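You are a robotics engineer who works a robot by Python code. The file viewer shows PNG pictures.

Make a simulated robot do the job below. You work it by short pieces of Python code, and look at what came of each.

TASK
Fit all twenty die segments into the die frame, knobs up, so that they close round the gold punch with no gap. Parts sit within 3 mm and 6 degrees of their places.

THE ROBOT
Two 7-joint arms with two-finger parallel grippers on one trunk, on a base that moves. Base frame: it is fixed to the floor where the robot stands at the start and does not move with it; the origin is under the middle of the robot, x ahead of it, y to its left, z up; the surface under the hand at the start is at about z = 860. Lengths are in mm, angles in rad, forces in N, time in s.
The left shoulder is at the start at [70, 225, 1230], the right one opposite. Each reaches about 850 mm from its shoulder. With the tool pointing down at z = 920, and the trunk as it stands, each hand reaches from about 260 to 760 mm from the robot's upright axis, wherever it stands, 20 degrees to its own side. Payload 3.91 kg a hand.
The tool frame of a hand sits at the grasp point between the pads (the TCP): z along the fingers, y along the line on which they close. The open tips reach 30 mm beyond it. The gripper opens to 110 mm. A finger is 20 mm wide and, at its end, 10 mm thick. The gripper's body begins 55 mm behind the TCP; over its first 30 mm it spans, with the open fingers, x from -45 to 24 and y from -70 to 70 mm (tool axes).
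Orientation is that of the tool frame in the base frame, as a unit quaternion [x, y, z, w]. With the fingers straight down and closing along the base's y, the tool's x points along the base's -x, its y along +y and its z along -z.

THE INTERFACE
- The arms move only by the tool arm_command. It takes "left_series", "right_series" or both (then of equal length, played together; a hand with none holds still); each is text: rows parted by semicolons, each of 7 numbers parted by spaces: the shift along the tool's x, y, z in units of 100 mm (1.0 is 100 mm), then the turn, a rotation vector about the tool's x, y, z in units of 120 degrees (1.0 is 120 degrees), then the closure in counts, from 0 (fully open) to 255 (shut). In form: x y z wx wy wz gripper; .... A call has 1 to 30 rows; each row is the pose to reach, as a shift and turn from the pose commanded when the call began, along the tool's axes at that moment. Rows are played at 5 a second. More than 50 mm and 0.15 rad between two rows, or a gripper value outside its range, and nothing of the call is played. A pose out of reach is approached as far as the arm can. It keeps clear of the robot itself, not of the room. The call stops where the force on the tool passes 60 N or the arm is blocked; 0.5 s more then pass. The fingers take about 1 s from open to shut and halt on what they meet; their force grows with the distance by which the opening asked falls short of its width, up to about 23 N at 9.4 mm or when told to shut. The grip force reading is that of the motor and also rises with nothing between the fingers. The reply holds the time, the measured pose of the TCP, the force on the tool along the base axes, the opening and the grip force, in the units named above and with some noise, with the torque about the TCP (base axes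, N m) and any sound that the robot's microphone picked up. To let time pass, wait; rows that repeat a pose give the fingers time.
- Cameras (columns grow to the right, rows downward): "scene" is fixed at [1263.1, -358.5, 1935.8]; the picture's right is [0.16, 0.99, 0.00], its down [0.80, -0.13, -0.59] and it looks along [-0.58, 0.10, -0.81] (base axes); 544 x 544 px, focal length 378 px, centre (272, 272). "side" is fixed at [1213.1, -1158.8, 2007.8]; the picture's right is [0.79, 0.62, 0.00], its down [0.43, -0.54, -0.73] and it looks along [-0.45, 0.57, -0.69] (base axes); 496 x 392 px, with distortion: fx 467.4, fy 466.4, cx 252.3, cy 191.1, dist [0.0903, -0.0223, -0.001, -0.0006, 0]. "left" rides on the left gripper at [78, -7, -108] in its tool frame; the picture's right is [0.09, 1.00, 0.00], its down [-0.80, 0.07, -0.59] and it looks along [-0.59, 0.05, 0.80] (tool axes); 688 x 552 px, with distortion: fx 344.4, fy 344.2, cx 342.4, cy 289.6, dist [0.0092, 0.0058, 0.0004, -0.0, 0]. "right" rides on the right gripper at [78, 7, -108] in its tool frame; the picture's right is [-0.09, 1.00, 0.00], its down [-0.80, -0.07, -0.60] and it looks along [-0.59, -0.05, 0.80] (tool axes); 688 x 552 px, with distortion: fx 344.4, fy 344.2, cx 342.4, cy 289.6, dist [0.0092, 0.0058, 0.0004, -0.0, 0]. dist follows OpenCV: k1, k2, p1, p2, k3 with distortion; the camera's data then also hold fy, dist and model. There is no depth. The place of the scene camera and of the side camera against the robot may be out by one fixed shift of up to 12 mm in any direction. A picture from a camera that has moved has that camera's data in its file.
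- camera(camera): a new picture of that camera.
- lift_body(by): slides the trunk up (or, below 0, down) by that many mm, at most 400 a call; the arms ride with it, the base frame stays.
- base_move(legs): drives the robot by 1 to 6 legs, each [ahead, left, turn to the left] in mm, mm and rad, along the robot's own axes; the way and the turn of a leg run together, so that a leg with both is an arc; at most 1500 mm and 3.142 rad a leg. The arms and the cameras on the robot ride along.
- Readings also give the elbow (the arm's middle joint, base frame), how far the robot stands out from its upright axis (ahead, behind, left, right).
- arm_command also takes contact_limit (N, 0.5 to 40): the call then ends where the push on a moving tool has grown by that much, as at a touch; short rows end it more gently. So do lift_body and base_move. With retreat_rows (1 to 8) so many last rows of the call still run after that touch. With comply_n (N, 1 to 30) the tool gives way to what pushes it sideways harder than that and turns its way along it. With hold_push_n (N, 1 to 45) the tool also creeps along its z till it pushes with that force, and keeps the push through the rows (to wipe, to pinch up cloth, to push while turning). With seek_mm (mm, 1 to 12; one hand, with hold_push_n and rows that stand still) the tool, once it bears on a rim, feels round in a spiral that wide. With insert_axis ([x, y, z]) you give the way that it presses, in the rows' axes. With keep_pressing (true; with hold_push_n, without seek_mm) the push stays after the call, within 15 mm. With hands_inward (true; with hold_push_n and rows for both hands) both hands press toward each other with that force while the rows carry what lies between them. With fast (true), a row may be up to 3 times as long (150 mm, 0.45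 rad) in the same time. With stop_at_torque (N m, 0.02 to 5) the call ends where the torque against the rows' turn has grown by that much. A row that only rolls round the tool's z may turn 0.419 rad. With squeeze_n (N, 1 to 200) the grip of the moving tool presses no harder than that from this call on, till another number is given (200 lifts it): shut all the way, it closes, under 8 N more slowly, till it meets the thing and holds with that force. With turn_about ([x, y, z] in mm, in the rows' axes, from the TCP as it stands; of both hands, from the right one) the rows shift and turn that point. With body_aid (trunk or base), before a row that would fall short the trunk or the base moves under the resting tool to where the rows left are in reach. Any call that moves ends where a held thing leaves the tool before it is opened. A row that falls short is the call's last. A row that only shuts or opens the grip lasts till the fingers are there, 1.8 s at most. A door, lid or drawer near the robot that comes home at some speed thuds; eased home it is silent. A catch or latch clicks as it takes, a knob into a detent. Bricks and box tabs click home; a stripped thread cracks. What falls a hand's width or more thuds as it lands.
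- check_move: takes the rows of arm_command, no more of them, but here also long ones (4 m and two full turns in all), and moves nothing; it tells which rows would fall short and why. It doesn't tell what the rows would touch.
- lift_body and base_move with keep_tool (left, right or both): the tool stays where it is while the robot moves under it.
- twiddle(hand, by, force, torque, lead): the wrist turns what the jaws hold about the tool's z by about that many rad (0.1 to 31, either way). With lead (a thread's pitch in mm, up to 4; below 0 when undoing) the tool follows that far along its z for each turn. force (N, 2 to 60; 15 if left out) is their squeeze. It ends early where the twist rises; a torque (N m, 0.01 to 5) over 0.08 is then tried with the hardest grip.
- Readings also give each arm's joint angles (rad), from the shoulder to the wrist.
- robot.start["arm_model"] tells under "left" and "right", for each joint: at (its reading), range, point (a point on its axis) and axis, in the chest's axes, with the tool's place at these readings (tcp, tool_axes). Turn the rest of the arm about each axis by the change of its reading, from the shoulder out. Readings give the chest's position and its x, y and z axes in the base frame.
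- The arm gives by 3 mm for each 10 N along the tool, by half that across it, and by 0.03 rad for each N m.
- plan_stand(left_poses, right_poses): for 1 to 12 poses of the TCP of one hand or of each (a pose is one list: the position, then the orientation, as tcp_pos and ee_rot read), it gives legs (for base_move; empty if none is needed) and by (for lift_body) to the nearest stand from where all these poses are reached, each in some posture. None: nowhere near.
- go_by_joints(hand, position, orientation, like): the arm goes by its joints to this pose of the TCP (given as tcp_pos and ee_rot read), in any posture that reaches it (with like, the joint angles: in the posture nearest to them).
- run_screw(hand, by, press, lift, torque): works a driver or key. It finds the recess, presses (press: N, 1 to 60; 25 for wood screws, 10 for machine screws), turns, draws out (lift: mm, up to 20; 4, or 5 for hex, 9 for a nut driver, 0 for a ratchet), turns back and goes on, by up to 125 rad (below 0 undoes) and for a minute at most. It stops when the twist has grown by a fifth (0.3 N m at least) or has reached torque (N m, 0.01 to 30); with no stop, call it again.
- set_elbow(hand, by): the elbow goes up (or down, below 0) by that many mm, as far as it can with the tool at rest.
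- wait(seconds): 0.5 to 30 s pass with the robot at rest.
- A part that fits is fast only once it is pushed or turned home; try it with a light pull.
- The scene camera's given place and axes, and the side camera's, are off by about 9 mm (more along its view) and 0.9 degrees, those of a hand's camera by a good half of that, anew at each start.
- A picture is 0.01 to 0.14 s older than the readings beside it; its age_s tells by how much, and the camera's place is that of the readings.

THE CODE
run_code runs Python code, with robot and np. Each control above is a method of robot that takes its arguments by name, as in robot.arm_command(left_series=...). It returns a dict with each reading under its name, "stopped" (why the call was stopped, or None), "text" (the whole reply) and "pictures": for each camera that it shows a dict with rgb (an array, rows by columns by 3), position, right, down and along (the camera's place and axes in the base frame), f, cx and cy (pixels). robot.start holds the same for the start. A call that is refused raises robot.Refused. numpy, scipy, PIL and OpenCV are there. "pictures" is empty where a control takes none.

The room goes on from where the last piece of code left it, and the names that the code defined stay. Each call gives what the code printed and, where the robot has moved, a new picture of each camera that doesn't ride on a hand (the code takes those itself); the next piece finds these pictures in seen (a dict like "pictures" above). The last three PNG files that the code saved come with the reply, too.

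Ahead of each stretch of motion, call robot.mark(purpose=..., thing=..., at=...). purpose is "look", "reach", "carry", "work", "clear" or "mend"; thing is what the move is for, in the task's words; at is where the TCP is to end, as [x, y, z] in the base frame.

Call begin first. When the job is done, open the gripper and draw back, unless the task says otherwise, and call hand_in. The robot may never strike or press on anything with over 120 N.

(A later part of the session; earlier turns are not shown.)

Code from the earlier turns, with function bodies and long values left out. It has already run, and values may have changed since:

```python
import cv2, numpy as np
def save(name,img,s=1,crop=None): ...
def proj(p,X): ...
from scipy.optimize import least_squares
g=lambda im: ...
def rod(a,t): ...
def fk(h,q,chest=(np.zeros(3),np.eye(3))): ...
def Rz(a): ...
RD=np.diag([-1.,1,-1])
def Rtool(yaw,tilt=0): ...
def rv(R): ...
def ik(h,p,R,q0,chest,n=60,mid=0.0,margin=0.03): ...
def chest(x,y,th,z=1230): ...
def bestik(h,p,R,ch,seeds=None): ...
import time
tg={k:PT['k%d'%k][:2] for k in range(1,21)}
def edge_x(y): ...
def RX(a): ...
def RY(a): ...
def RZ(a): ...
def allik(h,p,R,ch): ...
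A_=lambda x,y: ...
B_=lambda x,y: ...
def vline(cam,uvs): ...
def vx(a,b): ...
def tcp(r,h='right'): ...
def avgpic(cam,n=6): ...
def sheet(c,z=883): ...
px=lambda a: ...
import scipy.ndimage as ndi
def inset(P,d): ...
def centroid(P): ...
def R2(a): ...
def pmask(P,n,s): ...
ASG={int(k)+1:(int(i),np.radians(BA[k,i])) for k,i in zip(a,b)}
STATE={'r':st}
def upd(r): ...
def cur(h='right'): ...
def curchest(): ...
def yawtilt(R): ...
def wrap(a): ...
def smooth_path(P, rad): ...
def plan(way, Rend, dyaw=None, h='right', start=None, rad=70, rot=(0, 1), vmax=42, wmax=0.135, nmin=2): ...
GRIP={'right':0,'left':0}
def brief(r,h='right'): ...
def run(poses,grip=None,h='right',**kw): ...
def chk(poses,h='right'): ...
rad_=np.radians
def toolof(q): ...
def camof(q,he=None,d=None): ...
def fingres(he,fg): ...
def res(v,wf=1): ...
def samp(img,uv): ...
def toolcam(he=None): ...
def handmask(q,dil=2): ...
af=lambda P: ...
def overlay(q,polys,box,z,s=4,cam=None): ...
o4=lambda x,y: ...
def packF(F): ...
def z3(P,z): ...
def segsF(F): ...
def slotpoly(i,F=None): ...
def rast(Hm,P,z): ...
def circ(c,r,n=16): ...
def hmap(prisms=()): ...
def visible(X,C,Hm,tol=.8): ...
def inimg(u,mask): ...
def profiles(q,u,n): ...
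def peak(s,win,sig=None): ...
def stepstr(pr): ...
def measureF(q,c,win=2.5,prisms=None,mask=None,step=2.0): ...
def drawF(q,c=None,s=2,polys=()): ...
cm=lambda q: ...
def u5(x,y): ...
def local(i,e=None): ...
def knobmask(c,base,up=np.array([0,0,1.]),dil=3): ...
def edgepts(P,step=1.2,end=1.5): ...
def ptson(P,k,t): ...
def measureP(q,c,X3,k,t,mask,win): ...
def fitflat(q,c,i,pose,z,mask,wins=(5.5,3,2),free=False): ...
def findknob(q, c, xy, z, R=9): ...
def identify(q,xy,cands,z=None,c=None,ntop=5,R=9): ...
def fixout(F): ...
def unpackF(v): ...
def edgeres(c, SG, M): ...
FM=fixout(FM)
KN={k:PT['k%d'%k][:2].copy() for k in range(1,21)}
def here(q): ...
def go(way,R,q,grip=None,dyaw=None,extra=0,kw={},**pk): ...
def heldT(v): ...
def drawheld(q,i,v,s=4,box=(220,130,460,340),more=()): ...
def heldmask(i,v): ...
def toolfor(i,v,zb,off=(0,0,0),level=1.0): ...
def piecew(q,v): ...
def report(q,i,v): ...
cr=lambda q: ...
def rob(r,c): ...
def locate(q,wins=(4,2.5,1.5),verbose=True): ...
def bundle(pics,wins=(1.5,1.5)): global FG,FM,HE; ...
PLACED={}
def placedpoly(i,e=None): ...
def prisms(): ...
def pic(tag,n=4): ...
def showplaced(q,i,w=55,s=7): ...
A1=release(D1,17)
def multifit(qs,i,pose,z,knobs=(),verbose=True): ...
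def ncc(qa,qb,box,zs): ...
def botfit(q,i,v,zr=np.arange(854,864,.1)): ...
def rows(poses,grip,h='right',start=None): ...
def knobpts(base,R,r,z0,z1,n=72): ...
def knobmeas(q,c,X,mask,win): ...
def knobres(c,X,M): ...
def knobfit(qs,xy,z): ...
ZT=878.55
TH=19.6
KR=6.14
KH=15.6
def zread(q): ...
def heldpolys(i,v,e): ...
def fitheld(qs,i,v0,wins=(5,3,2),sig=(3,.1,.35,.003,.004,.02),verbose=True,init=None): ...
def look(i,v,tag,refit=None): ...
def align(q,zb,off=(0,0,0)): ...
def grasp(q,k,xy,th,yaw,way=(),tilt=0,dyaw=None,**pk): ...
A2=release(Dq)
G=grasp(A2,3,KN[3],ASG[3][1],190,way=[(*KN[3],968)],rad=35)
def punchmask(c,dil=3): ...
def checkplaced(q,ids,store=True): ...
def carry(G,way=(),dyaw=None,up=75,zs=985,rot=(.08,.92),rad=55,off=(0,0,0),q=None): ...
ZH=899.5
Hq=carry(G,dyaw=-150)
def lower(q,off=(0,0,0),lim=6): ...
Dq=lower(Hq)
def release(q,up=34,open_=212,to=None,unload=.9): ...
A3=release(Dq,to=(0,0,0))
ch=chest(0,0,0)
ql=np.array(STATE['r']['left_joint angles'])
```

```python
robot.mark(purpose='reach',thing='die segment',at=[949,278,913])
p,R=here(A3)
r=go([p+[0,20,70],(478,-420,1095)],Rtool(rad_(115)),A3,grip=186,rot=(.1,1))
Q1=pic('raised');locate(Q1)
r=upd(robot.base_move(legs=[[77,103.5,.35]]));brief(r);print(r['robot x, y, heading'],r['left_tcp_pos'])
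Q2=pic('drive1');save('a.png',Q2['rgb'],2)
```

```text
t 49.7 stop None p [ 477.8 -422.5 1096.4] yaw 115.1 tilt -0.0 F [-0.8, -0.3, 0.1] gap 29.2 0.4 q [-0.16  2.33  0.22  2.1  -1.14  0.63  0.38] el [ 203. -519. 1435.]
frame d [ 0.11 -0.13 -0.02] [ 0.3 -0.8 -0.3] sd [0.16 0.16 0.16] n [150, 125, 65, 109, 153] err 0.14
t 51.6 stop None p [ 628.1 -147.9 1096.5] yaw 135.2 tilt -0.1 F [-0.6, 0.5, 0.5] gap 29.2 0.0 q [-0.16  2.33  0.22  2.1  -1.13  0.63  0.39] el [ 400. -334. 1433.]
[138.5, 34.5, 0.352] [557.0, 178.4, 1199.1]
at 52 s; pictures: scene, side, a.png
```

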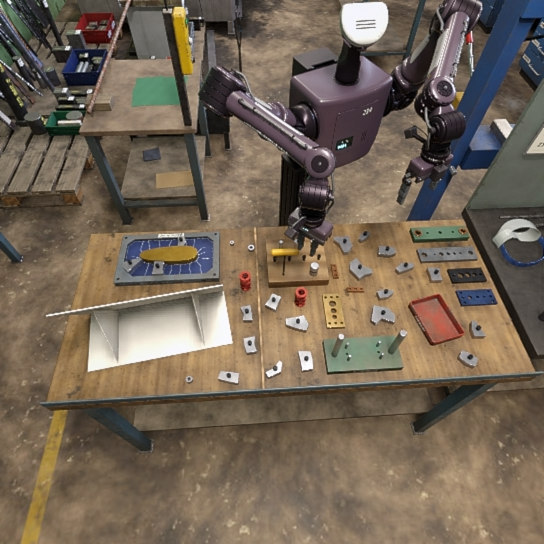

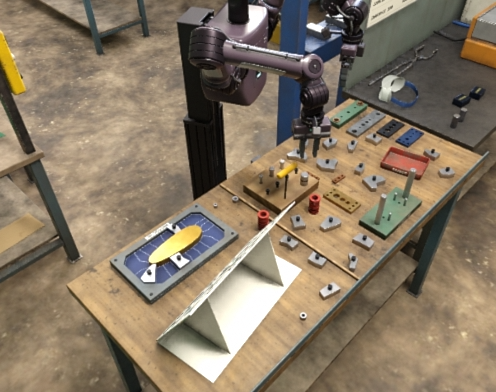

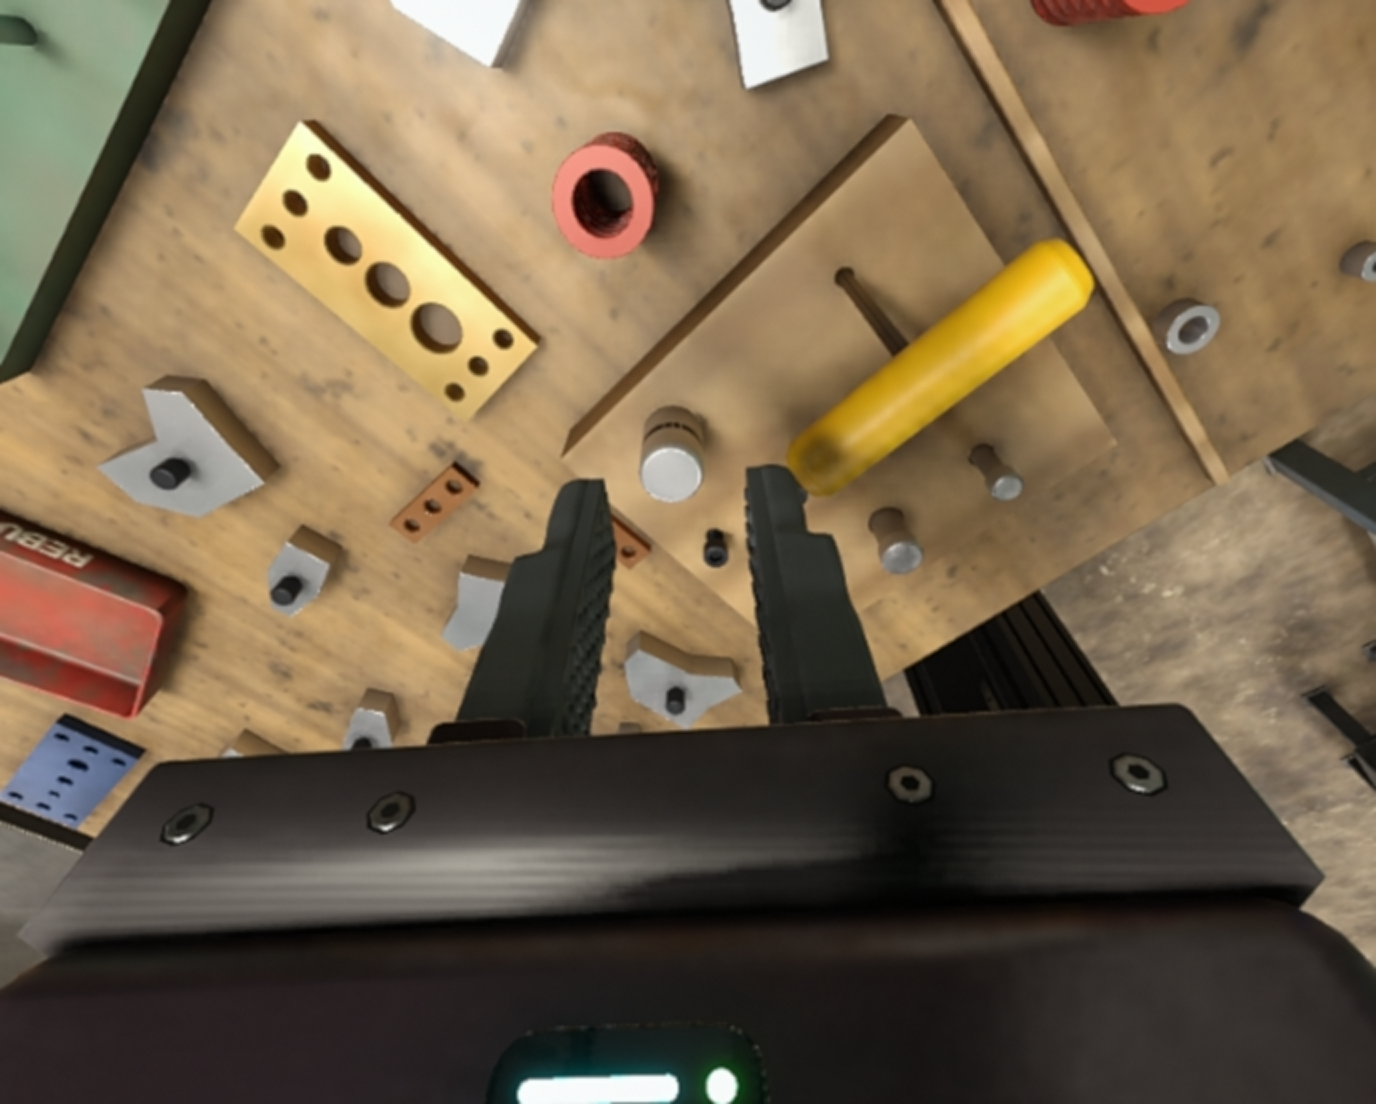

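```python
def drive(x,y,th):
    b=STATE['r']['robot x, y, heading'];d=R2(-b[2])@(np.array([x,y])-b[:2]);a=th-b[2]
    V=np.eye(2) if abs(a)<1e-3 else np.array([[np.sin(a),np.cos(a)-1],[1-np.cos(a),np.sin(a)]])/a;l=np.linalg.solve(V,d)
    r=upd(robot.base_move(legs=[[float(l[0]),float(l[1]),float(a)]]));brief(r);print(r['robot x, y, heading'],'left',r['left_tcp_pos'],r['left_elbow']);return r
drive(150,160,.7)
Q3=pic('stand3');save('a.png',Q3['rgb'],2)
for k,q in ((18,Q2),(17,Q2),(11,Q2)): a=identify(q,KN[k],[j for j in range(20) if j not in PLACED])
s=here(Q3)
for yaw,tilt in [(165,0),(165,10),(165,-10),(165,15),(165,-15)]:
    R=Rtool(rad_(yaw),rad_(tilt));pg=np.array([949,278,ZT+10])-R[:,2]*24
    ps=plan([pg-R[:,2]*60,pg],R,start=s);Q,mg=allik('right',pg,R,curchest())
    print(yaw,tilt,R[:,2].round(2),mg.max().round(2) if len(mg) else None,robot.check_move(right_series=rows(ps,186,start=s))['text'][:200])
```

```text
t 53.7 stop None p [ 670.8  154.8 1095.8] yaw 155.0 tilt -0.1 F [0.2, 0.5, 0.5] gap 29.2 0.0 q [-0.16  2.33  0.22  2.1  -1.14  0.63  0.38] el [ 524. -100. 1435.]
[149.5, 162.7, 0.696] left [494.3, 438.6, 1200.0] [162.5, 450.8, 1502.9]
knob [771.3  81.8] [(6, 343, 0.16, 3.5), (9, 72, 0.61, 2.5), (19, 256, 0.68, 2.7), (0, 235, 1.0, 1.1), (16, 274, 1.13, 1.2)] inset 0.11 err 0.16 vis 1.00 knob local [-0.   0.1]
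knob [699.1 117.3] [(8, 187, 0.2, 2.8), (18, 14, 0.65, 1.9), (15, 281, 0.77, 1.9), (5, 96, 0.83, 2.1), (5, 288, 0.88, 1.8)] inset 0.34 err 0.19 vis 0.81 knob local [-0.2 -0.5]
knob [473.6  44.7] [(9, 6, 0.14, 3.1), (6, 274, 0.72, 2.4), (19, 192, 0.75, 2.1), (16, 82, 0.87, 1.7), (6, 145, 1.04, 1.6)] inset 0.23 err 0.13 vis 0.63 knob local [-0.2  0.1]
165 0 [ 0.  0. -1.] 0.19 right hand would fall short: row 7, 8, 9, 10, 11 (row 7: joint 1, 2 at its end (1 is at the shoulder); short by 12.0 mm and 0.0 rad; another posture of the arm reaches the last pose; with body_aid the
165 10 [ 0.17 -0.04 -0.98] 0.53 right hand would fall short: row 8, 9, 10, 11 (row 8: joint 1, 2 at its end (1 is at the shoulder); short by 33.0 mm and 0.017 rad; another posture of the arm reaches the last pose; with body_aid the 
165 -10 [-0.17  0.04 -0.98] None right hand would fall short: row 7, 8, 9, 10, 11 (row 7: joint 1, 2 at its end (1 is at the shoulder); short by 31.0 mm and 0.017 rad; no clear posture reaches the last pose from here; it does with th
165 15 [ 0.25 -0.07 -0.97] 0.59 right hand would fall short: row 8, 9, 10, 11 (row 8: joint 1, 2 at its end (1 is at the shoulder); short by 25.0 mm and 0.017 rad; another posture of the arm reaches the last pose; with body_aid the 
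165 -15 [-0.25  0.07 -0.97] None right hand would fall short: row 7, 8, 9, 10, 11 (row 7: joint 1, 2 at its end (1 is at the shoulder); short by 40.0 mm and 0.035 rad; no clear posture reaches the last pose from here; it does with th
at 54 s; pictures: scene, side, a.png
```

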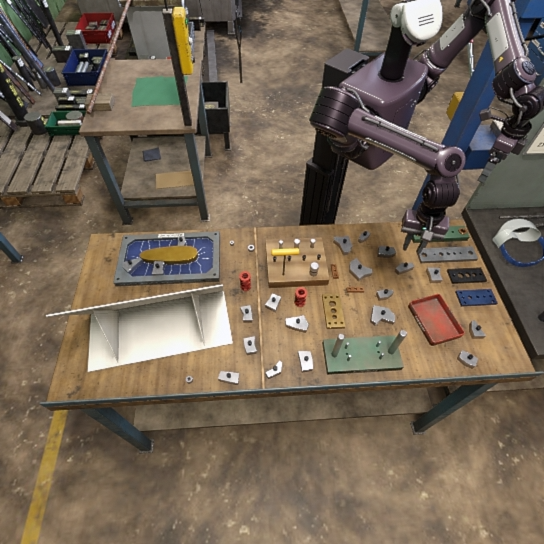

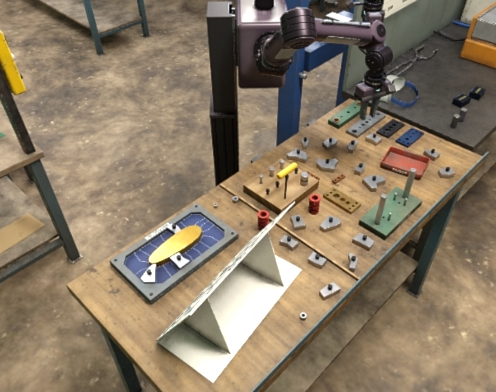

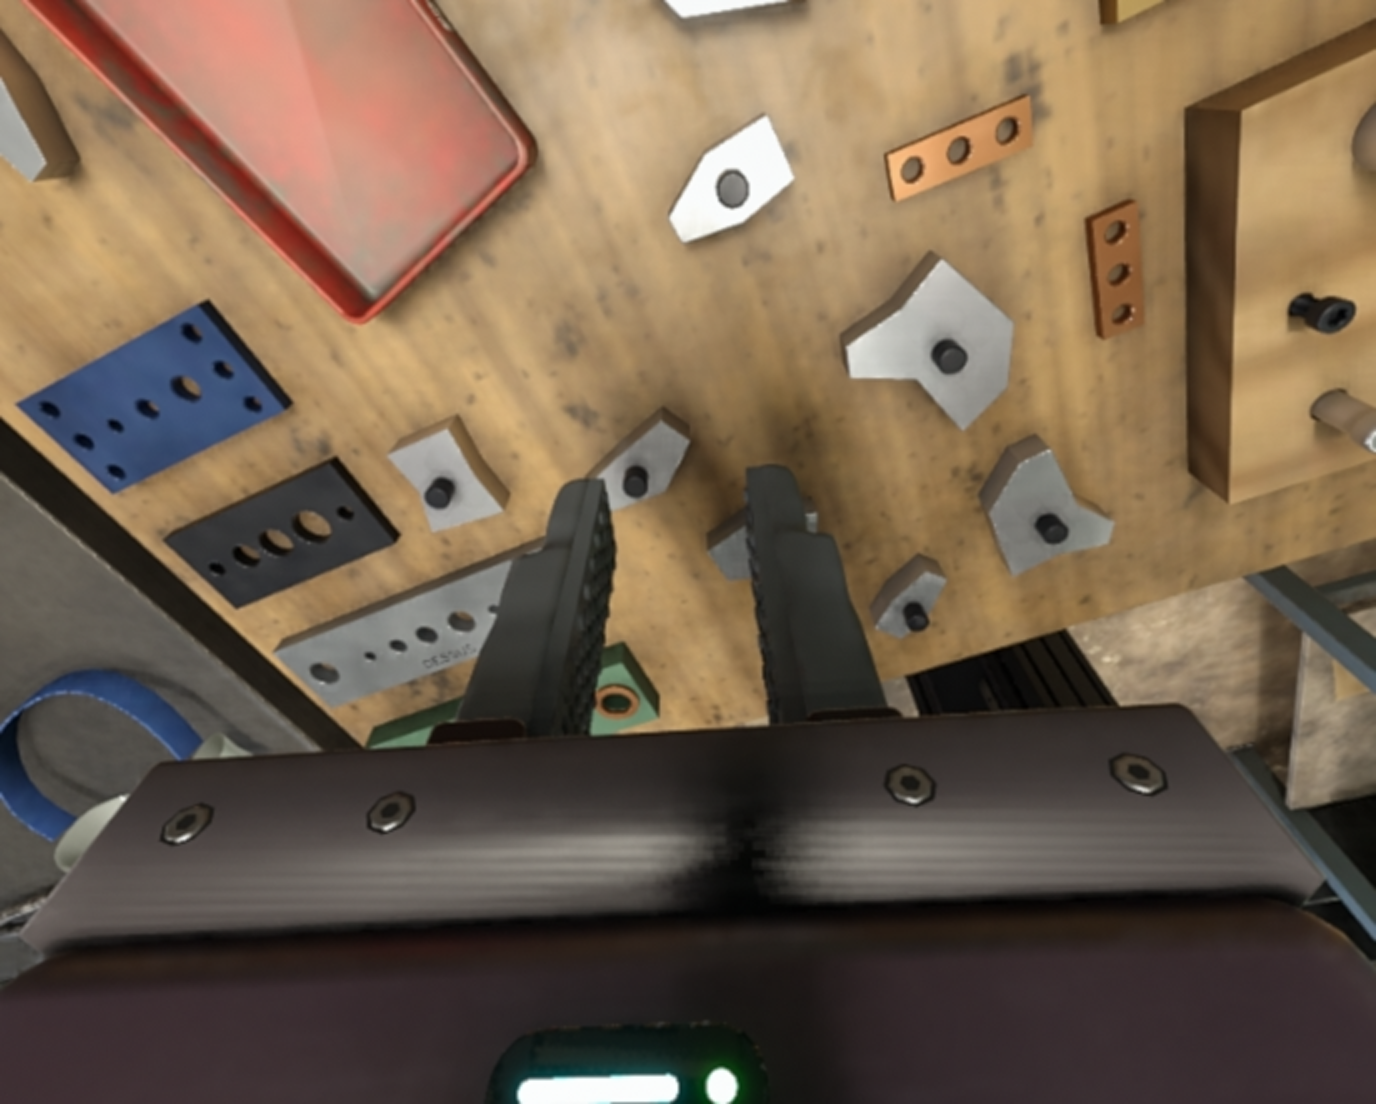

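```python
for k,q,ok in ((18,Q2,1),(11,Q3,1),(17,Q3,1),(13,Q3,1),(12,Q3,1),(16,Q3,1),(15,Q3,1)):
    a=identify(q,KN[k]+[2,6],[j for j in range(20) if j not in PLACED]);print('   k',k,'was',ASG[k][0],round(np.degrees(ASG[k][1])));ASG[k]=(a['slot'],a['pose'][2]);KN[k]=a['pose'][:2].copy()
tg.update({k:KN[k] for k in KN});tg.update({'s%d'%i:centroid(slotpoly(i)) for i in range(20)})
def bm(h,xy,c,br,R=None,z=(913,975)):
    o=[]
    for zz in z:
        Q,mg=allik(h,[*xy,zz],Rtool(np.arctan2(c[1][1,0],c[1][0,0])) if R is None else R,c);k=(Q[:,1]>1.57) if br=='A' else (Q[:,1]<=1.57);o.append(mg[k].max() if k.any() else -1)
    return min(o)
keys=[20,19,16,15,14,12,11,13,17,18,8,9,10,6,'s3','s2','s0','s18','s16','s13','s10','s7']
print('                  ',' '.join('%4s'%k for k in keys))
def line(h,y,th,z,br,back_=233):
    c=chest(edge_x(y)-back_,y,th,z);print(h[0],br,'%4d %5.2f %d'%(y,th,z),' '.join('%4.2f'%m if m>=0 else '  --' for m in [bm(h,tg[k],c,br) for k in keys]))
for br in 'AB':
  for y in (160,60,-40):
    for th in ((.7,1.0,1.3) if br=='A' else (0.1,.4,.7)):
        for z in (1230,1130): line('right',y,th,z,br)
```

```text
knob [771.3  81.8] [(6, 343, 0.16, 3.5), (9, 72, 0.61, 2.5), (19, 256, 0.68, 2.7), (0, 235, 1.0, 1.1), (16, 274, 1.13, 1.2)] inset 0.11 err 0.16 vis 1.00 knob local [-0.   0.1]
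   k 18 was 6 344
knob [474.1  44.2] [(9, 6, 0.18, 2.9), (19, 187, 0.63, 1.8), (6, 277, 0.67, 2.0), (16, 82, 1.02, 1.3), (16, 209, 1.08, 1.3)] inset 0.20 err 0.17 vis 1.00 knob local [-0.  -0.2]
   k 11 was 9 8
knob [699.4 117.3] [(8, 187, 0.1, 4.9), (13, 106, 0.72, 3.1), (18, 13, 0.75, 2.9), (8, 357, 0.93, 2.6), (5, 93, 0.93, 2.7)] inset 0.50 err 0.10 vis 1.00 knob local [-0.1  0. ]
   k 17 was 8 184
knob [591.2  63.3] [(19, 31, 0.12, 4.0), (6, 120, 0.62, 2.8), (9, 207, 0.76, 2.3), (16, 34, 1.08, 1.4), (16, 285, 1.14, 1.3)] inset 0.36 err 0.12 vis 1.00 knob local [-0.2 -0.3]
   k 13 was 19 32
knob [451.5 126.5] [(13, 314, 0.09, 2.4), (8, 42, 0.4, 1.8), (7, 217, 0.44, 1.8), (13, 143, 0.56, 1.8), (5, 306, 0.71, 1.5)] inset 0.16 err 0.08 vis 0.48 knob local [0. 0.]
   k 12 was 13 132
knob [652.8 311.4] [(2, 354, 0.1, 3.4), (11, 174, 0.4, 2.5), (11, 358, 0.44, 2.3), (2, 174, 0.62, 2.4), (1, 179, 0.7, 2.2)] inset 0.10 err 0.10 vis 0.94 knob local [ 0.1 -0. ]
   k 16 was 2 356
knob [608.5 220.6] [(0, 278, 0.12, 3.2), (15, 118, 0.71, 2.3), (0, 116, 0.75, 1.8), (8, 199, 0.92, 1.8), (7, 348, 0.93, 1.7)] inset 0.35 err 0.11 vis 0.62 knob local [-0.3  0.1]
   k 15 was 0 276
                     20   19   16   15   14   12   11   13   17   18    8    9   10    6   s3   s2   s0  s18  s16  s13  s10   s7
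r A  160  0.70 1230   --   -- 0.02 0.20 0.01   --   -- 0.06 0.38 0.44 0.44 0.37   --   -- 0.15 0.32   --   --   -- 0.33 0.29 0.19
r A  160  0.70 1130   --   -- 0.07 0.19   --   --   -- 0.03 0.29 0.29 0.30 0.38 0.44   -- 0.14 0.14   --   --   -- 0.25 0.23 0.12
r A  160  1.00 1230   -- 0.07 0.39 0.12   --   --   --   -- 0.34 0.39 0.33 0.58 0.22   --   --   --   --   --   --   -- 0.12 0.11
r A  160  1.00 1130 0.08 0.15 0.24 0.10   --   --   --   -- 0.21 0.22 0.21 0.45 0.59   -- 0.04   --   --   --   --   -- 0.09   --
r A  160  1.30 1230 0.37 0.50 0.27 0.01   --   --   --   -- 0.05 0.15 0.22 0.37   --   --   --   --   --   --   --   --   --   --
r A  160  1.30 1130 0.38 0.32 0.24   --   --   --   --   --   -- 0.06 0.16 0.45   --   --   --   --   --   --   --   --   --   --
r A   60  0.70 1230   --   --   --   -- 0.05   --   -- 0.19 0.21 0.18 0.44 0.30 0.19   -- 0.12 0.11 0.17 0.33 0.32 0.30 0.43 0.37
r A   60  0.70 1130   --   --   -- 0.05 0.15   --   -- 0.18 0.20 0.19 0.29 0.33 0.38 0.17 0.08 0.07 0.16 0.20 0.27 0.23 0.25 0.20
r A   60  1.00 1230   --   -- 0.10 0.35 0.05   --   -- 0.02 0.44 0.45 0.28 0.54 0.65   -- 0.13 0.14   --   --   -- 0.10 0.02   --
r A   60  1.00 1130   --   -- 0.15 0.28 0.03   --   -- 0.00 0.24 0.29 0.13 0.38 0.50   -- 0.01   -- 0.06   --   -- 0.04   --   --
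r A   60  1.30 1230   -- 0.14 0.45 0.17   --   --   --   -- 0.30 0.32 0.42 0.50 0.33   --   --   --   --   --   --   -- 0.19 0.17
r A   60  1.30 1130 0.26 0.26 0.26 0.15   --   --   --   -- 0.09 0.16 0.28 0.40 0.41   --   --   --   --   --   --   -- 0.03 0.05
r A  -40  0.70 1230   --   --   --   --   --   -- 0.00 0.09   --   -- 0.47 0.18 0.17 0.05 0.29 0.22 0.13 0.21 0.30 0.41 0.20 0.21
r A  -40  0.70 1130   --   --   --   --   --   -- 0.08 0.19 0.04 0.05 0.32 0.25 0.30 0.38 0.13 0.11 0.08 0.16 0.22 0.24 0.06 0.03
r A  -40  1.00 1230   --   --   -- 0.10 0.14 0.06   -- 0.20 0.35 0.36 0.37 0.53 0.57 0.70 0.03 0.09 0.14 0.11 0.10 0.04 0.14 0.07
r A  -40  1.00 1130   --   --   -- 0.14 0.19 0.04   -- 0.19 0.25 0.29 0.20 0.37 0.42 0.59   --   --   -- 0.06 0.00   -- 0.04   --
r A  -40  1.30 1230   --   -- 0.25 0.43 0.13   --   -- 0.06 0.40 0.46 0.24 0.45 0.53 0.12 0.17 0.08   --   --   -- 0.17 0.11 0.09
r A  -40  1.30 1130   -- 0.03 0.25 0.26 0.12   --   -- 0.05 0.24 0.28 0.10 0.32 0.44 0.23 0.08   --   --   --   -- 0.01   -- 0.02
r B  160  0.10 1230   --   -- 0.14 0.40 0.43 0.18 0.09 0.35 0.34 0.30 0.34   --   --   -- 0.59 0.57 0.49   --   -- 0.44 0.54 0.61
r B  160  0.10 1130   --   -- 0.13 0.42 0.43 0.16 0.07 0.33 0.32 0.21 0.30 0.23   --   -- 0.44 0.38 0.24   -- 0.25 0.48 0.52 0.49
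r B  160  0.40 1230   --   -- 0.34 0.37 0.24   --   -- 0.13 0.26 0.26 0.45 0.24 0.30   -- 0.27 0.03 0.33   --   -- 0.19 0.49 0.48
r B  160  0.40 1130   --   -- 0.31 0.35 0.23   --   -- 0.06 0.14 0.13 0.47 0.16 0.21   -- 0.09   -- 0.14   --   --   -- 0.37 0.37
r B  160  0.70 1230   -- 0.22 0.26 0.24 0.01   --   -- 0.03 0.19 0.34 0.59 0.40 0.31   -- 0.07 0.11   --   --   -- 0.25 0.01 0.08
r B  160  0.70 1130 0.24   -- 0.22 0.16   --   --   -- 0.00 0.17 0.32 0.52 0.53 0.34   --   --   --   --   --   -- 0.05   --   --
r B   60  0.10 1230   --   --   -- 0.16 0.33 0.41 0.30 0.40 0.34 0.23 0.23 0.24   --   -- 0.64 0.62 0.58 0.51 0.46 0.54 0.50 0.41
r B   60  0.10 1130   --   --   -- 0.15 0.34 0.44 0.28 0.41 0.32 0.13 0.19 0.23   --   -- 0.50 0.47 0.43 0.42 0.48 0.52 0.51 0.40
r B   60  0.40 1230   --   -- 0.23 0.37 0.42 0.23 0.06 0.29 0.33 0.28 0.38 0.26 0.32   -- 0.47 0.41 0.25 0.09 0.29 0.51 0.59 0.44
r B   60  0.40 1130   --   -- 0.20 0.36 0.40 0.21 0.03 0.27 0.25 0.18 0.38 0.19 0.15   -- 0.36 0.27 0.08   --   -- 0.37 0.47 0.42
r B   60  0.70 1230   --   -- 0.32 0.28 0.29   --   -- 0.11 0.21 0.21 0.52 0.40 0.31   --   --   -- 0.07 0.07 0.24 0.07 0.35 0.37
r B   60  0.70 1130   --   -- 0.28 0.22 0.23   --   --   -- 0.07 0.22 0.55 0.47 0.46 0.24   --   --   --   --   --   -- 0.26 0.29
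r B  -40  0.10 1230   --   --   --   -- 0.02 0.18 0.39 0.34   -- 0.00 0.27   --   --   -- 0.37 0.48 0.63 0.59 0.54 0.52 0.41 0.16
r B  -40  0.10 1130   --   --   --   -- 0.03 0.20 0.41 0.35   -- 0.00 0.19 0.17   --   -- 0.35 0.47 0.49 0.50 0.53 0.52 0.34 0.12
r B  -40  0.40 1230   --   --   -- 0.23 0.38 0.41 0.34 0.34 0.32 0.27 0.23 0.21 0.30 0.34 0.42 0.53 0.44 0.46 0.54 0.58 0.39 0.15
r B  -40  0.40 1130   --   --   -- 0.22 0.39 0.48 0.32 0.33 0.26 0.15 0.22 0.04 0.11 0.19 0.40 0.41 0.34 0.30 0.37 0.47 0.38 0.11
r B  -40  0.70 1230   --   -- 0.26 0.33 0.36 0.32 0.10 0.29 0.24 0.23 0.47 0.38 0.37 0.31 0.29 0.27   --   -- 0.14 0.38 0.46 0.23
r B  -40  0.70 1130   --   -- 0.19 0.31 0.33 0.29 0.08 0.23 0.21 0.17 0.46 0.42 0.42 0.32 0.25 0.13   --   --   -- 0.29 0.39 0.22
at 54 s; pictures: none, as the robot has not moved
```

```python
def segd(P,A,B):
    A,B=np.array(A,float),np.array(B,float);t=np.clip((P-A)@(B-A)/((B-A)@(B-A)),0,1);return np.linalg.norm(P-A-t[:,None]*(B-A),axis=1)
CAPS={'T':((582,-243,1021),(591,-153,1021),12),'Tshaft':((586,-198,880),(586,-198,1020),4),'post1':((876,-104,880),(876,-104,996),11),'post2':((893,65,880),(893,65,996),11),
 'spr1':((588,-327,860),(588,-327,908),19),'spr2':((676,-162,860),(676,-162,908),19),'pin4':((594,-101,880),(594,-101,930),12),'pins':((474,-188,920),(485,-80,920),10),'screen':((374,564,860),(374,564,1800),15),'press':((-10,700,0),(-10,700,1900),70)}
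SG0,SG1,SG2=np.array([596,-399,859.]),np.array([611,-822,859.]),np.array([742,-393,1122.])
def signd(P):
    a=SG1-SG0;b=SG2-SG0;uv=np.linalg.lstsq(np.c_[a,b],(P-SG0).T,rcond=None)[0].T;uv=np.clip(uv,0,1);return np.linalg.norm(P-SG0-uv[:,:1]*a-uv[:,1:]*b,axis=1)-3
def boxpts(x,y,z,n=4): return np.array([(a,b,c) for a in np.linspace(*x,n) for b in np.linspace(*y,n+3) for c in np.linspace(*z,n)])
HAND=np.vstack([boxpts((-10,10),(-30,30),(-55,30),4),boxpts((-45,24),(-70,70),(-85,-55)),boxpts((-45,45),(-65,65),(-125,-85)),boxpts((45,98),(-25,35),(-130,-95),3)])
def clear(h,q,ch,held=False):
    x,R,P,A=fk(h,q,ch);x=x+ch[1]@[3.5,0,-2.5];pts=[x+HAND@R.T];rr=[np.zeros(len(HAND))];nm=['hand']*len(HAND)
    if held: pts.append((x+R@[0,0,44])[None]);rr.append([42]);nm+=['held']
    for n,a,b,r in (('wrist',x-R[:,2]*125,P[5],45),('j6',P[5]-A[5]*22,P[5]+A[5]*22,48),('j5',P[4],P[5],48),('fore',P[3],P[4],46),('elbow',P[3]-A[3]*15,P[3]+A[3]*15,62),('upper',P[1],P[3],55)):
        L=a+(b-a)*np.linspace(0,1,10)[:,None];pts.append(L);rr.append(np.full(10,r));nm+=[n]*10
    pts=np.vstack(pts);rr=np.concatenate(rr);o={k:segd(pts,a,b)-r-rr for k,(a,b,r) in CAPS.items()};o['sign']=signd(pts)-rr
    k=min(o,key=lambda k:o[k].min());return round(o[k].min()),k,nm[o[k].argmin()],round((pts[:,2]-rr).min())
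q0=np.array(STATE['r']['right_joint angles']);ch=curchest()
for P,yaw,tilt in (((900,255,1060),165,15),((860,240,1080),165,15),((934,282,985),165,15)):
    R=Rtool(rad_(yaw),rad_(tilt));Q,mg=allik('right',P,R,ch);k=np.where((Q[:,1]<1.57)&(mg>.25))[0];print(P)
    for j in k[::2]:
        path=[q0+(Q[j]-q0)*t for t in np.linspace(0,1,21)];F=[fk('right',a,ch) for a in path];X=np.array([f[0] for f in F])
        print('  ',Q[j].round(2),mg[j].round(2),'el',F[-1][2][3].round(),'dev',segd(X,X[0],X[-1]).max().round(),'zmin',X[:,2].min().round(),'lean',np.degrees(max(np.arccos(-f[1][2,2]) for f in F)).round(),min(clear('right',a,ch) for a in path),X[10].round())
Q,mg=allik('right',np.array([949,278,ZT+10])-Rtool(rad_(165),rad_(15))[:,2]*24,Rtool(rad_(165),rad_(15)),ch);print(np.c_[Q,mg][mg>.2].round(2))
```

```text
(900, 255, 1060)
   [ 2.09 -0.13  2.3   1.17  0.82  0.68  1.31] 0.27 el [ 534.  222. 1370.] dev 752.0 zmin 969.0 lean nan (-9, 'post2', 'hand', 936) [ 445. -370. 1592.]
(860, 240, 1080)
(934, 282, 985)
   [ 1.02  0.25 -0.18  0.81  0.88 -1.68 -3.14] 0.33 el [ 589.  146. 1096.] dev 414.0 zmin 988.0 lean nan (29, 'T', 'elbow', 1048) [1050.   35. 1313.]
   [ 0.99  0.26 -0.17  0.85  0.77 -1.7  -3.04] 0.31 el [ 588.  140. 1089.] dev 399.0 zmin 988.0 lean nan (28, 'T', 'elbow', 1048) [1045.   48. 1303.]
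   [ 0.97  0.27 -0.15  0.89  0.65 -1.71 -2.93] 0.3 el [ 586.  134. 1083.] dev 385.0 zmin 988.0 lean nan (27, 'T', 'elbow', 1048) [1040.   58. 1293.]
   [ 0.95  0.28 -0.13  0.93  0.53 -1.71 -2.83] 0.3 el [ 585.  130. 1079.] dev 372.0 zmin 988.0 lean nan (27, 'T', 'elbow', 1031) [1035.   66. 1284.]
   [ 0.93  0.28 -0.1   0.95  0.4  -1.71 -2.72] 0.29 el [ 584.  127. 1075.] dev 361.0 zmin 988.0 lean nan (26, 'T', 'elbow', 1031) [1030.   72. 1275.]
   [ 0.92  0.28 -0.07  0.97  0.28 -1.72 -2.62] 0.29 el [ 583.  125. 1072.] dev 351.0 zmin 988.0 lean nan (25, 'T', 'elbow', 1031) [1026.   76. 1267.]
   [ 0.91  0.29 -0.04  0.98  0.15 -1.72 -2.51] 0.29 el [ 583.  123. 1071.] dev 342.0 zmin 988.0 lean nan (25, 'T', 'elbow', 1031) [1022.   78. 1259.]
   [ 0.91  0.29 -0.01  0.99  0.02 -1.72 -2.41] 0.29 el [ 583.  122. 1070.] dev 334.0 zmin 988.0 lean nan (25, 'T', 'elbow', 1032) [1018.   78. 1252.]
   [ 0.91  0.29  0.02  0.99 -0.11 -1.72 -2.3 ] 0.29 el [ 584.  121. 1071.] dev 328.0 zmin 988.0 lean nan (25, 'T', 'elbow', 1032) [1015.   77. 1244.]
   [ 0.92  0.29  0.05  0.98 -0.24 -1.72 -2.2 ] 0.29 el [ 585.  121. 1072.] dev 322.0 zmin 988.0 lean nan (26, 'T', 'elbow', 1033) [1012.   74. 1237.]
   [ 0.93  0.29  0.07  0.96 -0.36 -1.72 -2.09] 0.29 el [ 587.  121. 1075.] dev 318.0 zmin 988.0 lean nan (27, 'T', 'elbow', 1035) [1009.   69. 1231.]
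   [ 0.94  0.3   0.09  0.94 -0.49 -1.71 -1.99] 0.29 el [ 589.  121. 1079.] dev 315.0 zmin 988.0 lean nan (28, 'T', 'elbow', 1037) [1006.   64. 1224.]
   [ 0.96  0.3   0.11  0.91 -0.61 -1.71 -1.88] 0.3 el [ 592.  121. 1084.] dev 313.0 zmin 988.0 lean nan (30, 'T', 'elbow', 1039) [1004.   57. 1218.]
   [ 0.98  0.31  0.12  0.87 -0.73 -1.7  -1.78] 0.31 el [ 596.  121. 1090.] dev 312.0 zmin 988.0 lean nan (33, 'T', 'elbow', 1042) [1002.   48. 1211.]
   [ 1.01  0.32  0.12  0.82 -0.84 -1.69 -1.68] 0.32 el [ 600.  121. 1098.] dev 312.0 zmin 988.0 lean nan (35, 'T', 'elbow', 1045) [1000.   40. 1204.]
   [ 1.04  0.33  0.11  0.77 -0.95 -1.67 -1.57] 0.34 el [ 605.  120. 1107.] dev 311.0 zmin 988.0 lean nan (36, 'post2', 'hand', 986) [ 998.   30. 1196.]
   [ 1.08  0.35  0.08  0.71 -1.06 -1.64 -1.47] 0.37 el [ 610.  119. 1118.] dev 311.0 zmin 987.0 lean nan (32, 'post2', 'hand', 979) [ 996.   21. 1186.]
   [ 1.13  0.37  0.02  0.64 -1.16 -1.59 -1.36] 0.31 el [ 616.  117. 1130.] dev 310.0 zmin 985.0 lean nan (28, 'post2', 'hand', 970) [ 993.   12. 1175.]
   [ 1.84 -0.01  2.3   0.82  0.84  0.68  1.47] 0.26 el [ 578.  212. 1297.] dev 762.0 zmin 916.0 lean nan (-26, 'sign', 'wrist', 1054) [ 525. -389. 1614.]
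   [ 1.79 -0.01  2.2   0.77  0.95  0.62  1.57] 0.36 el [ 579.  214. 1287.] dev 760.0 zmin 922.0 lean nan (-7, 'post1', 'hand', 887) [ 556. -385. 1621.]
   [ 1.75 -0.01  2.09  0.71  1.06  0.56  1.68] 0.39 el [ 581.  214. 1276.] dev 757.0 zmin 929.0 lean nan (-2, 'post1', 'hand', 897) [ 590. -381. 1627.]
   [ 1.71 -0.01  1.97  0.64  1.16  0.47  1.78] 0.31 el [ 584.  213. 1265.] dev 753.0 zmin 936.0 lean nan (-3, 'post1', 'hand', 907) [ 628. -374. 1632.]
   [ 1.13  0.18 -0.13  0.61  1.18 -1.57  2.83] 0.28 el [ 590.  171. 1124.] dev 474.0 zmin 988.0 lean nan (36, 'T', 'elbow', 1047) [1062.  -17. 1355.]
   [ 1.09  0.21 -0.17  0.69  1.09 -1.62  2.93] 0.37 el [ 590.  162. 1113.] dev 451.0 zmin 988.0 lean nan (33, 'T', 'elbow', 1047) [1059.    4. 1338.]
   [ 1.05  0.23 -0.19  0.75  0.99 -1.66  3.04] 0.35 el [ 589.  153. 1104.] dev 431.0 zmin 988.0 lean nan (31, 'T', 'elbow', 1048) [1055.   21. 1324.]
[[ 1.    0.17  0.02  0.64  0.81 -1.41 -3.14  0.57]
 [ 0.98  0.18  0.    0.66  0.76 -1.43 -3.09  0.57]
 [ 0.97  0.19 -0.01  0.69  0.71 -1.45 -3.04  0.55]
 [ 0.95  0.2  -0.02  0.71  0.66 -1.47 -2.98  0.54]
 [ 0.94  0.21 -0.02  0.73  0.61 -1.48 -2.93  0.53]
 [ 0.93  0.21 -0.03  0.75  0.55 -1.49 -2.88  0.51]
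 [ 0.92  0.22 -0.03  0.77  0.5  -1.5  -2.83  0.51]
 [ 0.91  0.23 -0.03  0.79  0.44 -1.51 -2.78  0.5 ]
 [ 0.9   0.24 -0.03  0.8   0.38 -1.52 -2.72  0.49]
 [ 0.89  0.24 -0.02  0.81  0.33 -1.52 -2.67  0.48]
 [ 0.88  0.25 -0.02  0.82  0.27 -1.53 -2.62  0.48]
 [ 0.88  0.26 -0.02  0.83  0.21 -1.53 -2.57  0.48]
 [ 0.88  0.26 -0.01  0.83  0.15 -1.53 -2.51  0.47]
 [ 0.87  0.27 -0.01  0.84  0.09 -1.53 -2.46  0.47]
 [ 0.87  0.28 -0.    0.84  0.03 -1.53 -2.41  0.47]
 [ 0.87  0.28  0.    0.84 -0.03 -1.53 -2.36  0.47]
 [ 0.87  0.29  0.    0.84 -0.09 -1.53 -2.3   0.47]
 [ 0.88  0.29  0.01  0.83 -0.14 -1.53 -2.25  0.47]
 [ 0.88  0.3   0.01  0.83 -0.2  -1.53 -2.2   0.48]
 [ 0.88  0.31  0.01  0.82 -0.26 -1.53 -2.15  0.48]
 [ 0.89  0.31  0.01  0.81 -0.32 -1.52 -2.09  0.48]
 [ 0.9   0.32  0.01  0.8  -0.38 -1.52 -2.04  0.49]
 [ 0.91  0.33  0.01  0.79 -0.44 -1.51 -1.99  0.5 ]
 [ 0.92  0.34  0.    0.77 -0.49 -1.5  -1.94  0.5 ]
 [ 0.93  0.34 -0.01  0.76 -0.55 -1.49 -1.88  0.51]
 [ 0.94  0.35 -0.02  0.74 -0.6  -1.48 -1.83  0.52]
 [ 0.95  0.36 -0.03  0.72 -0.66 -1.47 -1.78  0.54]
 [ 0.97  0.37 -0.05  0.69 -0.71 -1.45 -1.73  0.55]
 [ 0.99  0.38 -0.07  0.67 -0.76 -1.44 -1.68  0.57]
 [ 1.01  0.39 -0.09  0.64 -0.81 -1.41 -1.62  0.59]
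 [ 1.03  0.4  -0.12  0.61 -0.86 -1.39 -1.57  0.57]
 [ 1.06  0.41 -0.16  0.58 -0.9  -1.36 -1.52  0.54]
 [ 1.08  0.42 -0.2   0.54 -0.95 -1.32 -1.47  0.51]
 [ 1.11  0.43 -0.26  0.5  -0.99 -1.28 -1.41  0.47]
 [ 1.15  0.43 -0.32  0.46 -1.03 -1.23 -1.36  0.43]
 [ 1.19  0.44 -0.4   0.42 -1.07 -1.17 -1.31  0.38]
 [ 1.23  0.44 -0.5   0.36 -1.1  -1.09 -1.26  0.33]
 [ 1.28  0.43 -0.62  0.3  -1.13 -0.99 -1.2   0.27]
 [ 1.53  0.29 -2.29  0.29 -1.14  0.44 -0.42  0.26]
 [ 1.56  0.31 -2.34  0.36 -1.11  0.46 -0.37  0.23]
 [ 1.66  0.07  2.35  0.67  0.76  0.66  1.47  0.21]
 [ 1.65  0.07  2.31  0.64  0.81  0.64  1.52  0.26]
 [ 1.63  0.07  2.26  0.61  0.86  0.61  1.57  0.3 ]
 [ 1.61  0.07  2.22  0.58  0.9   0.59  1.62  0.35]
 [ 1.6   0.08  2.17  0.54  0.95  0.57  1.68  0.39]
 [ 1.58  0.09  2.12  0.5   0.99  0.54  1.73  0.44]
 [ 1.56  0.1   2.08  0.46  1.03  0.52  1.78  0.43]
 [ 1.54  0.11  2.03  0.42  1.07  0.49  1.83  0.38]
 [ 1.53  0.13  1.99  0.36  1.1   0.46  1.88  0.33]
 [ 1.51  0.15  1.96  0.3   1.13  0.44  1.94  0.27]
 [ 1.25  0.09  0.41  0.29  1.14 -0.98  2.72  0.26]
 [ 1.2   0.09  0.32  0.36  1.11 -1.08  2.78  0.32]
 [ 1.16  0.1   0.24  0.41  1.07 -1.16  2.83  0.37]
 [ 1.13  0.11  0.18  0.46  1.03 -1.22  2.88  0.42]
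 [ 1.1   0.12  0.13  0.5   1.   -1.27  2.93  0.46]
 [ 1.07  0.13  0.09  0.54  0.95 -1.32  2.98  0.5 ]
 [ 1.04  0.14  0.06  0.57  0.91 -1.36  3.04  0.54]
 [ 1.02  0.15  0.04  0.61  0.86 -1.39  3.09  0.56]]
at 54 s; pictures: none, as the robot has not moved
```

```python
def upsel(h,Q,br):
    if len(Q)==0:return np.zeros(0,bool)
    R3=RY(-Q[:,0])@RX(Q[:,1])@RZ(Q[:,2]);up=-R3[:,2,0]   # how far the elbow's point looks up
    return ((Q[:,1]>1.57) if br=='A' else (Q[:,1]<=1.57)&(Q[:,2]<0))&(up>.15)
def bm(h,xy,c,br,R=None,z=(913,975)):
    o=[]
    for zz in z:
        Q,mg=allik(h,[*xy,zz],Rtool(np.arctan2(c[1][1,0],c[1][0,0])) if R is None else R,c);k=upsel(h,Q,br);o.append(mg[k].max() if k.any() else -1)
    return min(o)
keys=[20,19,16,15,14,12,11,13,17,18,8,9,10,6,4,'s3','s2','s0','s18','s16','s13','s10','s7']
print('                  ',' '.join('%4s'%k for k in keys))
for y in (160,60,-40):
    for th in (0.1,.35,.6): line('right',y,th,1230,'B')
for y in (-280,-360,-440):
    for th in (-.35,-.6,-.85): line('left',y,th,1230,'B')
for y in (40,-20,-80):
    for th in (.55,.8,.95,1.1): line('right',y,th,1230,'A')
for y in (100,40,-20):
    for th in (.8,1.0,1.2): line('right',y,th,1230,'A',330)
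```

```text
20   19   16   15   14   12   11   13   17   18    8    9   10    6    4   s3   s2   s0  s18  s16  s13  s10   s7
r B  160  0.10 1230   --   -- 0.14 0.40 0.43 0.18 0.07 0.35 0.34 0.30 0.22   --   --   -- 0.13   --   --   --   --   --   --   --   --
r B  160  0.35 1230   --   -- 0.37 0.34 0.30   --   -- 0.17 0.26 0.26 0.06   --   --   --   --   --   --   --   --   --   --   --   --
r B  160  0.60 1230   --   -- 0.34 0.27 0.08   --   --   -- 0.09 0.12   -- 0.07   --   --   --   --   --   --   --   --   --   --   --
r B   60  0.10 1230   --   --   -- 0.16 0.33 0.41 0.30 0.40 0.34 0.23 0.23   --   --   -- 0.18   --   --   --   --   --   --   --   --
r B   60  0.35 1230   --   -- 0.13 0.38 0.41 0.26 0.09 0.28 0.32 0.29 0.11 0.13   --   --   --   --   --   --   --   --   --   --   --
r B   60  0.60 1230   --   -- 0.32 0.34 0.32 0.06   -- 0.01 0.25 0.24   -- 0.09 0.06   --   --   --   --   --   --   --   --   --   --
r B  -40  0.10 1230   --   --   --   -- 0.02 0.18 0.39 0.34   --   -- 0.27   --   --   -- 0.22   --   --   --   --   --   --   --   --
r B  -40  0.35 1230   --   --   -- 0.16 0.34 0.38 0.39 0.38 0.31 0.24 0.23   --   --   --   --   --   --   --   --   --   --   --   --
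r B  -40  0.60 1230   --   -- 0.08 0.34 0.37 0.39 0.19 0.29 0.32 0.26 0.07 0.13 0.11   --   --   --   --   --   --   --   --   --   --
l B -280 -0.35 1230   --   --   --   --   --   --   --   --   -- 0.14 0.26   --   --   -- 0.32 0.10   --   --   --   -- 0.06 0.35 0.38
l B -280 -0.60 1230   --   --   --   --   --   --   --   --   --   -- 0.17 0.14   --   -- 0.26 0.35 0.25 0.08   -- 0.06 0.37 0.41 0.39
l B -280 -0.85 1230   --   --   --   --   --   --   --   --   --   --   -- 0.06 0.14   -- 0.02 0.40 0.44 0.38 0.32 0.35 0.35 0.29 0.19
l B -360 -0.35 1230   --   --   --   --   --   --   --   -- 0.01 0.11 0.19   --   --   -- 0.27 0.29 0.21 0.04   -- 0.01 0.31 0.42 0.36
l B -360 -0.60 1230   --   --   --   --   --   --   --   --   -- 0.00 0.06 0.11   --   -- 0.20 0.44 0.41 0.31 0.24 0.36 0.42 0.37 0.15
l B -360 -0.85 1230   --   --   --   --   --   --   --   --   --   --   -- 0.04 0.10 0.12   -- 0.24 0.36 0.43 0.39 0.36 0.30 0.06   --
l B -440 -0.35 1230   --   --   --   --   --   --   --   -- 0.08   -- 0.16   --   --   -- 0.22 0.37 0.38 0.25 0.19 0.29 0.41 0.35 0.15
l B -440 -0.60 1230   --   --   --   --   --   --   --   --   --   --   --   --   --   -- 0.09 0.19 0.30 0.44 0.44 0.40 0.36 0.23   --
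l B -440 -0.85 1230   --   --   --   --   --   --   --   --   --   --   -- 0.05 0.07 0.11   --   -- 0.08 0.31 0.40 0.35 0.14   --   --
r A   40  0.55 1230   --   --   --   --   --   --   -- 0.12   --   -- 0.46 0.08   --   -- 0.44 0.42 0.33 0.28 0.34 0.45 0.44 0.21 0.18
r A   40  0.80 1230   --   --   -- 0.05 0.09   --   -- 0.16 0.26 0.29 0.42 0.50 0.40   -- 0.29 0.03 0.02 0.12   --   -- 0.19 0.34 0.28
r A   40  0.95 1230   --   -- 0.03 0.19 0.13   --   -- 0.07 0.43 0.41 0.33 0.55 0.63   -- 0.31 0.11 0.14   --   --   -- 0.09 0.09   --
r A   40  1.10 1230   --   -- 0.21 0.33 0.02   --   --   -- 0.42 0.46 0.19 0.51 0.64   -- 0.43 0.18 0.07   --   --   -- 0.12 0.09 0.07
r A  -20  0.55 1230   --   --   --   --   --   --   --   --   --   -- 0.38 0.04   --   -- 0.45 0.35 0.39 0.34 0.38 0.51 0.30 0.03 0.02
r A  -20  0.80 1230   --   --   --   --   --   --   -- 0.24 0.13 0.13 0.44 0.37 0.36 0.18 0.31 0.05 0.03 0.06 0.13 0.19 0.24 0.35 0.33
r A  -20  0.95 1230   --   --   -- 0.09 0.14 0.03   -- 0.20 0.32 0.35 0.39 0.52 0.59 0.64 0.16   -- 0.05 0.12 0.03 0.09 0.07 0.18 0.04
r A  -20  1.10 1230   --   -- 0.06 0.25 0.22   --   -- 0.09 0.45 0.45 0.26 0.52 0.58 0.13 0.34 0.13 0.18 0.04   --   -- 0.13   --   --
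r A  -80  0.55 1230   --   --   --   --   --   --   --   --   --   -- 0.26   --   --   -- 0.45 0.20 0.28 0.41 0.44 0.38 0.13 0.04   --
r A  -80  0.80 1230   --   --   --   --   --   -- 0.02 0.12 0.00 0.01 0.45 0.26 0.29 0.27 0.37 0.20 0.13 0.04 0.11 0.21 0.40 0.22 0.15
r A  -80  0.95 1230   --   --   --   --   --   -- 0.00 0.32 0.18 0.19 0.45 0.50 0.56 0.67 0.21   --   -- 0.09 0.13 0.05 0.12 0.39 0.26
r A  -80  1.10 1230   --   --   -- 0.11 0.14 0.10   -- 0.23 0.37 0.42 0.35 0.52 0.56 0.69 0.18 0.07 0.12 0.15 0.14 0.15   -- 0.05   --
r A  100  0.80 1230   --   --   -- 0.17 0.32 0.01   -- 0.39 0.30 0.21 0.54   --   --   -- 0.53 0.17 0.23   --   --   --   -- 0.37 0.32
r A  100  1.00 1230   --   -- 0.17 0.43 0.23   --   -- 0.31 0.46 0.49 0.50   --   --   -- 0.57 0.11   --   --   --   --   -- 0.16 0.06
r A  100  1.20 1230   --   -- 0.42 0.42 0.12   --   -- 0.20 0.43 0.48 0.53   --   --   -- 0.35   --   --   --   --   --   -- 0.01 0.16
r A   40  0.80 1230   --   --   -- 0.04 0.14 0.17 0.07 0.40 0.15 0.09 0.51   --   --   -- 0.50 0.19 0.17 0.19   --   -- 0.35 0.45 0.38
r A   40  1.00 1230   --   -- 0.03 0.29 0.35 0.02   -- 0.37 0.42 0.37 0.49   --   --   -- 0.46 0.09 0.12   --   --   -- 0.21 0.18 0.10
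r A   40  1.20 1230   --   -- 0.29 0.45 0.24   --   -- 0.31 0.45 0.51 0.44 0.44   --   -- 0.37 0.15   --   --   --   --   -- 0.11 0.04
r A  -20  0.80 1230   --   --   --   -- 0.01 0.06 0.20 0.27 0.03   -- 0.48   --   --   -- 0.50 0.29 0.21 0.19 0.22 0.35 0.42 0.33 0.28
r A  -20  1.00 1230   --   --   -- 0.14 0.23 0.19 0.06 0.42 0.29 0.21 0.50   --   --   -- 0.39 0.01 0.02 0.11   --   -- 0.17 0.26 0.28
r A  -20  1.20 1230   --   -- 0.12 0.40 0.38 0.04   -- 0.38 0.45 0.48 0.41 0.47   --   -- 0.50 0.16 0.15   --   --   -- 0.10 0.02   --
at 54 s; pictures: none, as the robot has not moved
```

```python
t=time.time();gx=np.arange(-450,761,25);gy=np.arange(-900,1,25);ZS=[1160,1230,1300];MAP={}
c0_=chest(0,0,0)
for zt in ZS:
    M=np.full((len(gx),len(gy)),-.3)
    for a,x in enumerate(gx):
        for b,y in enumerate(gy):
            if 150<np.hypot(x-69,y+225)<670: M[a,b]=max(-.3,bm('right',(x,y),c0_,'A',z=(920+1230-zt,985+1230-zt)))
    MAP[zt]=M
print(time.time()-t)
import matplotlib
```

```text
12.725188732147217
Traceback (most recent call last):
  File "code49", line 11, in <module>
    import matplotlib
ModuleNotFoundError: No module named 'matplotlib'
at 54 s; pictures: none, as the robot has not moved
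```

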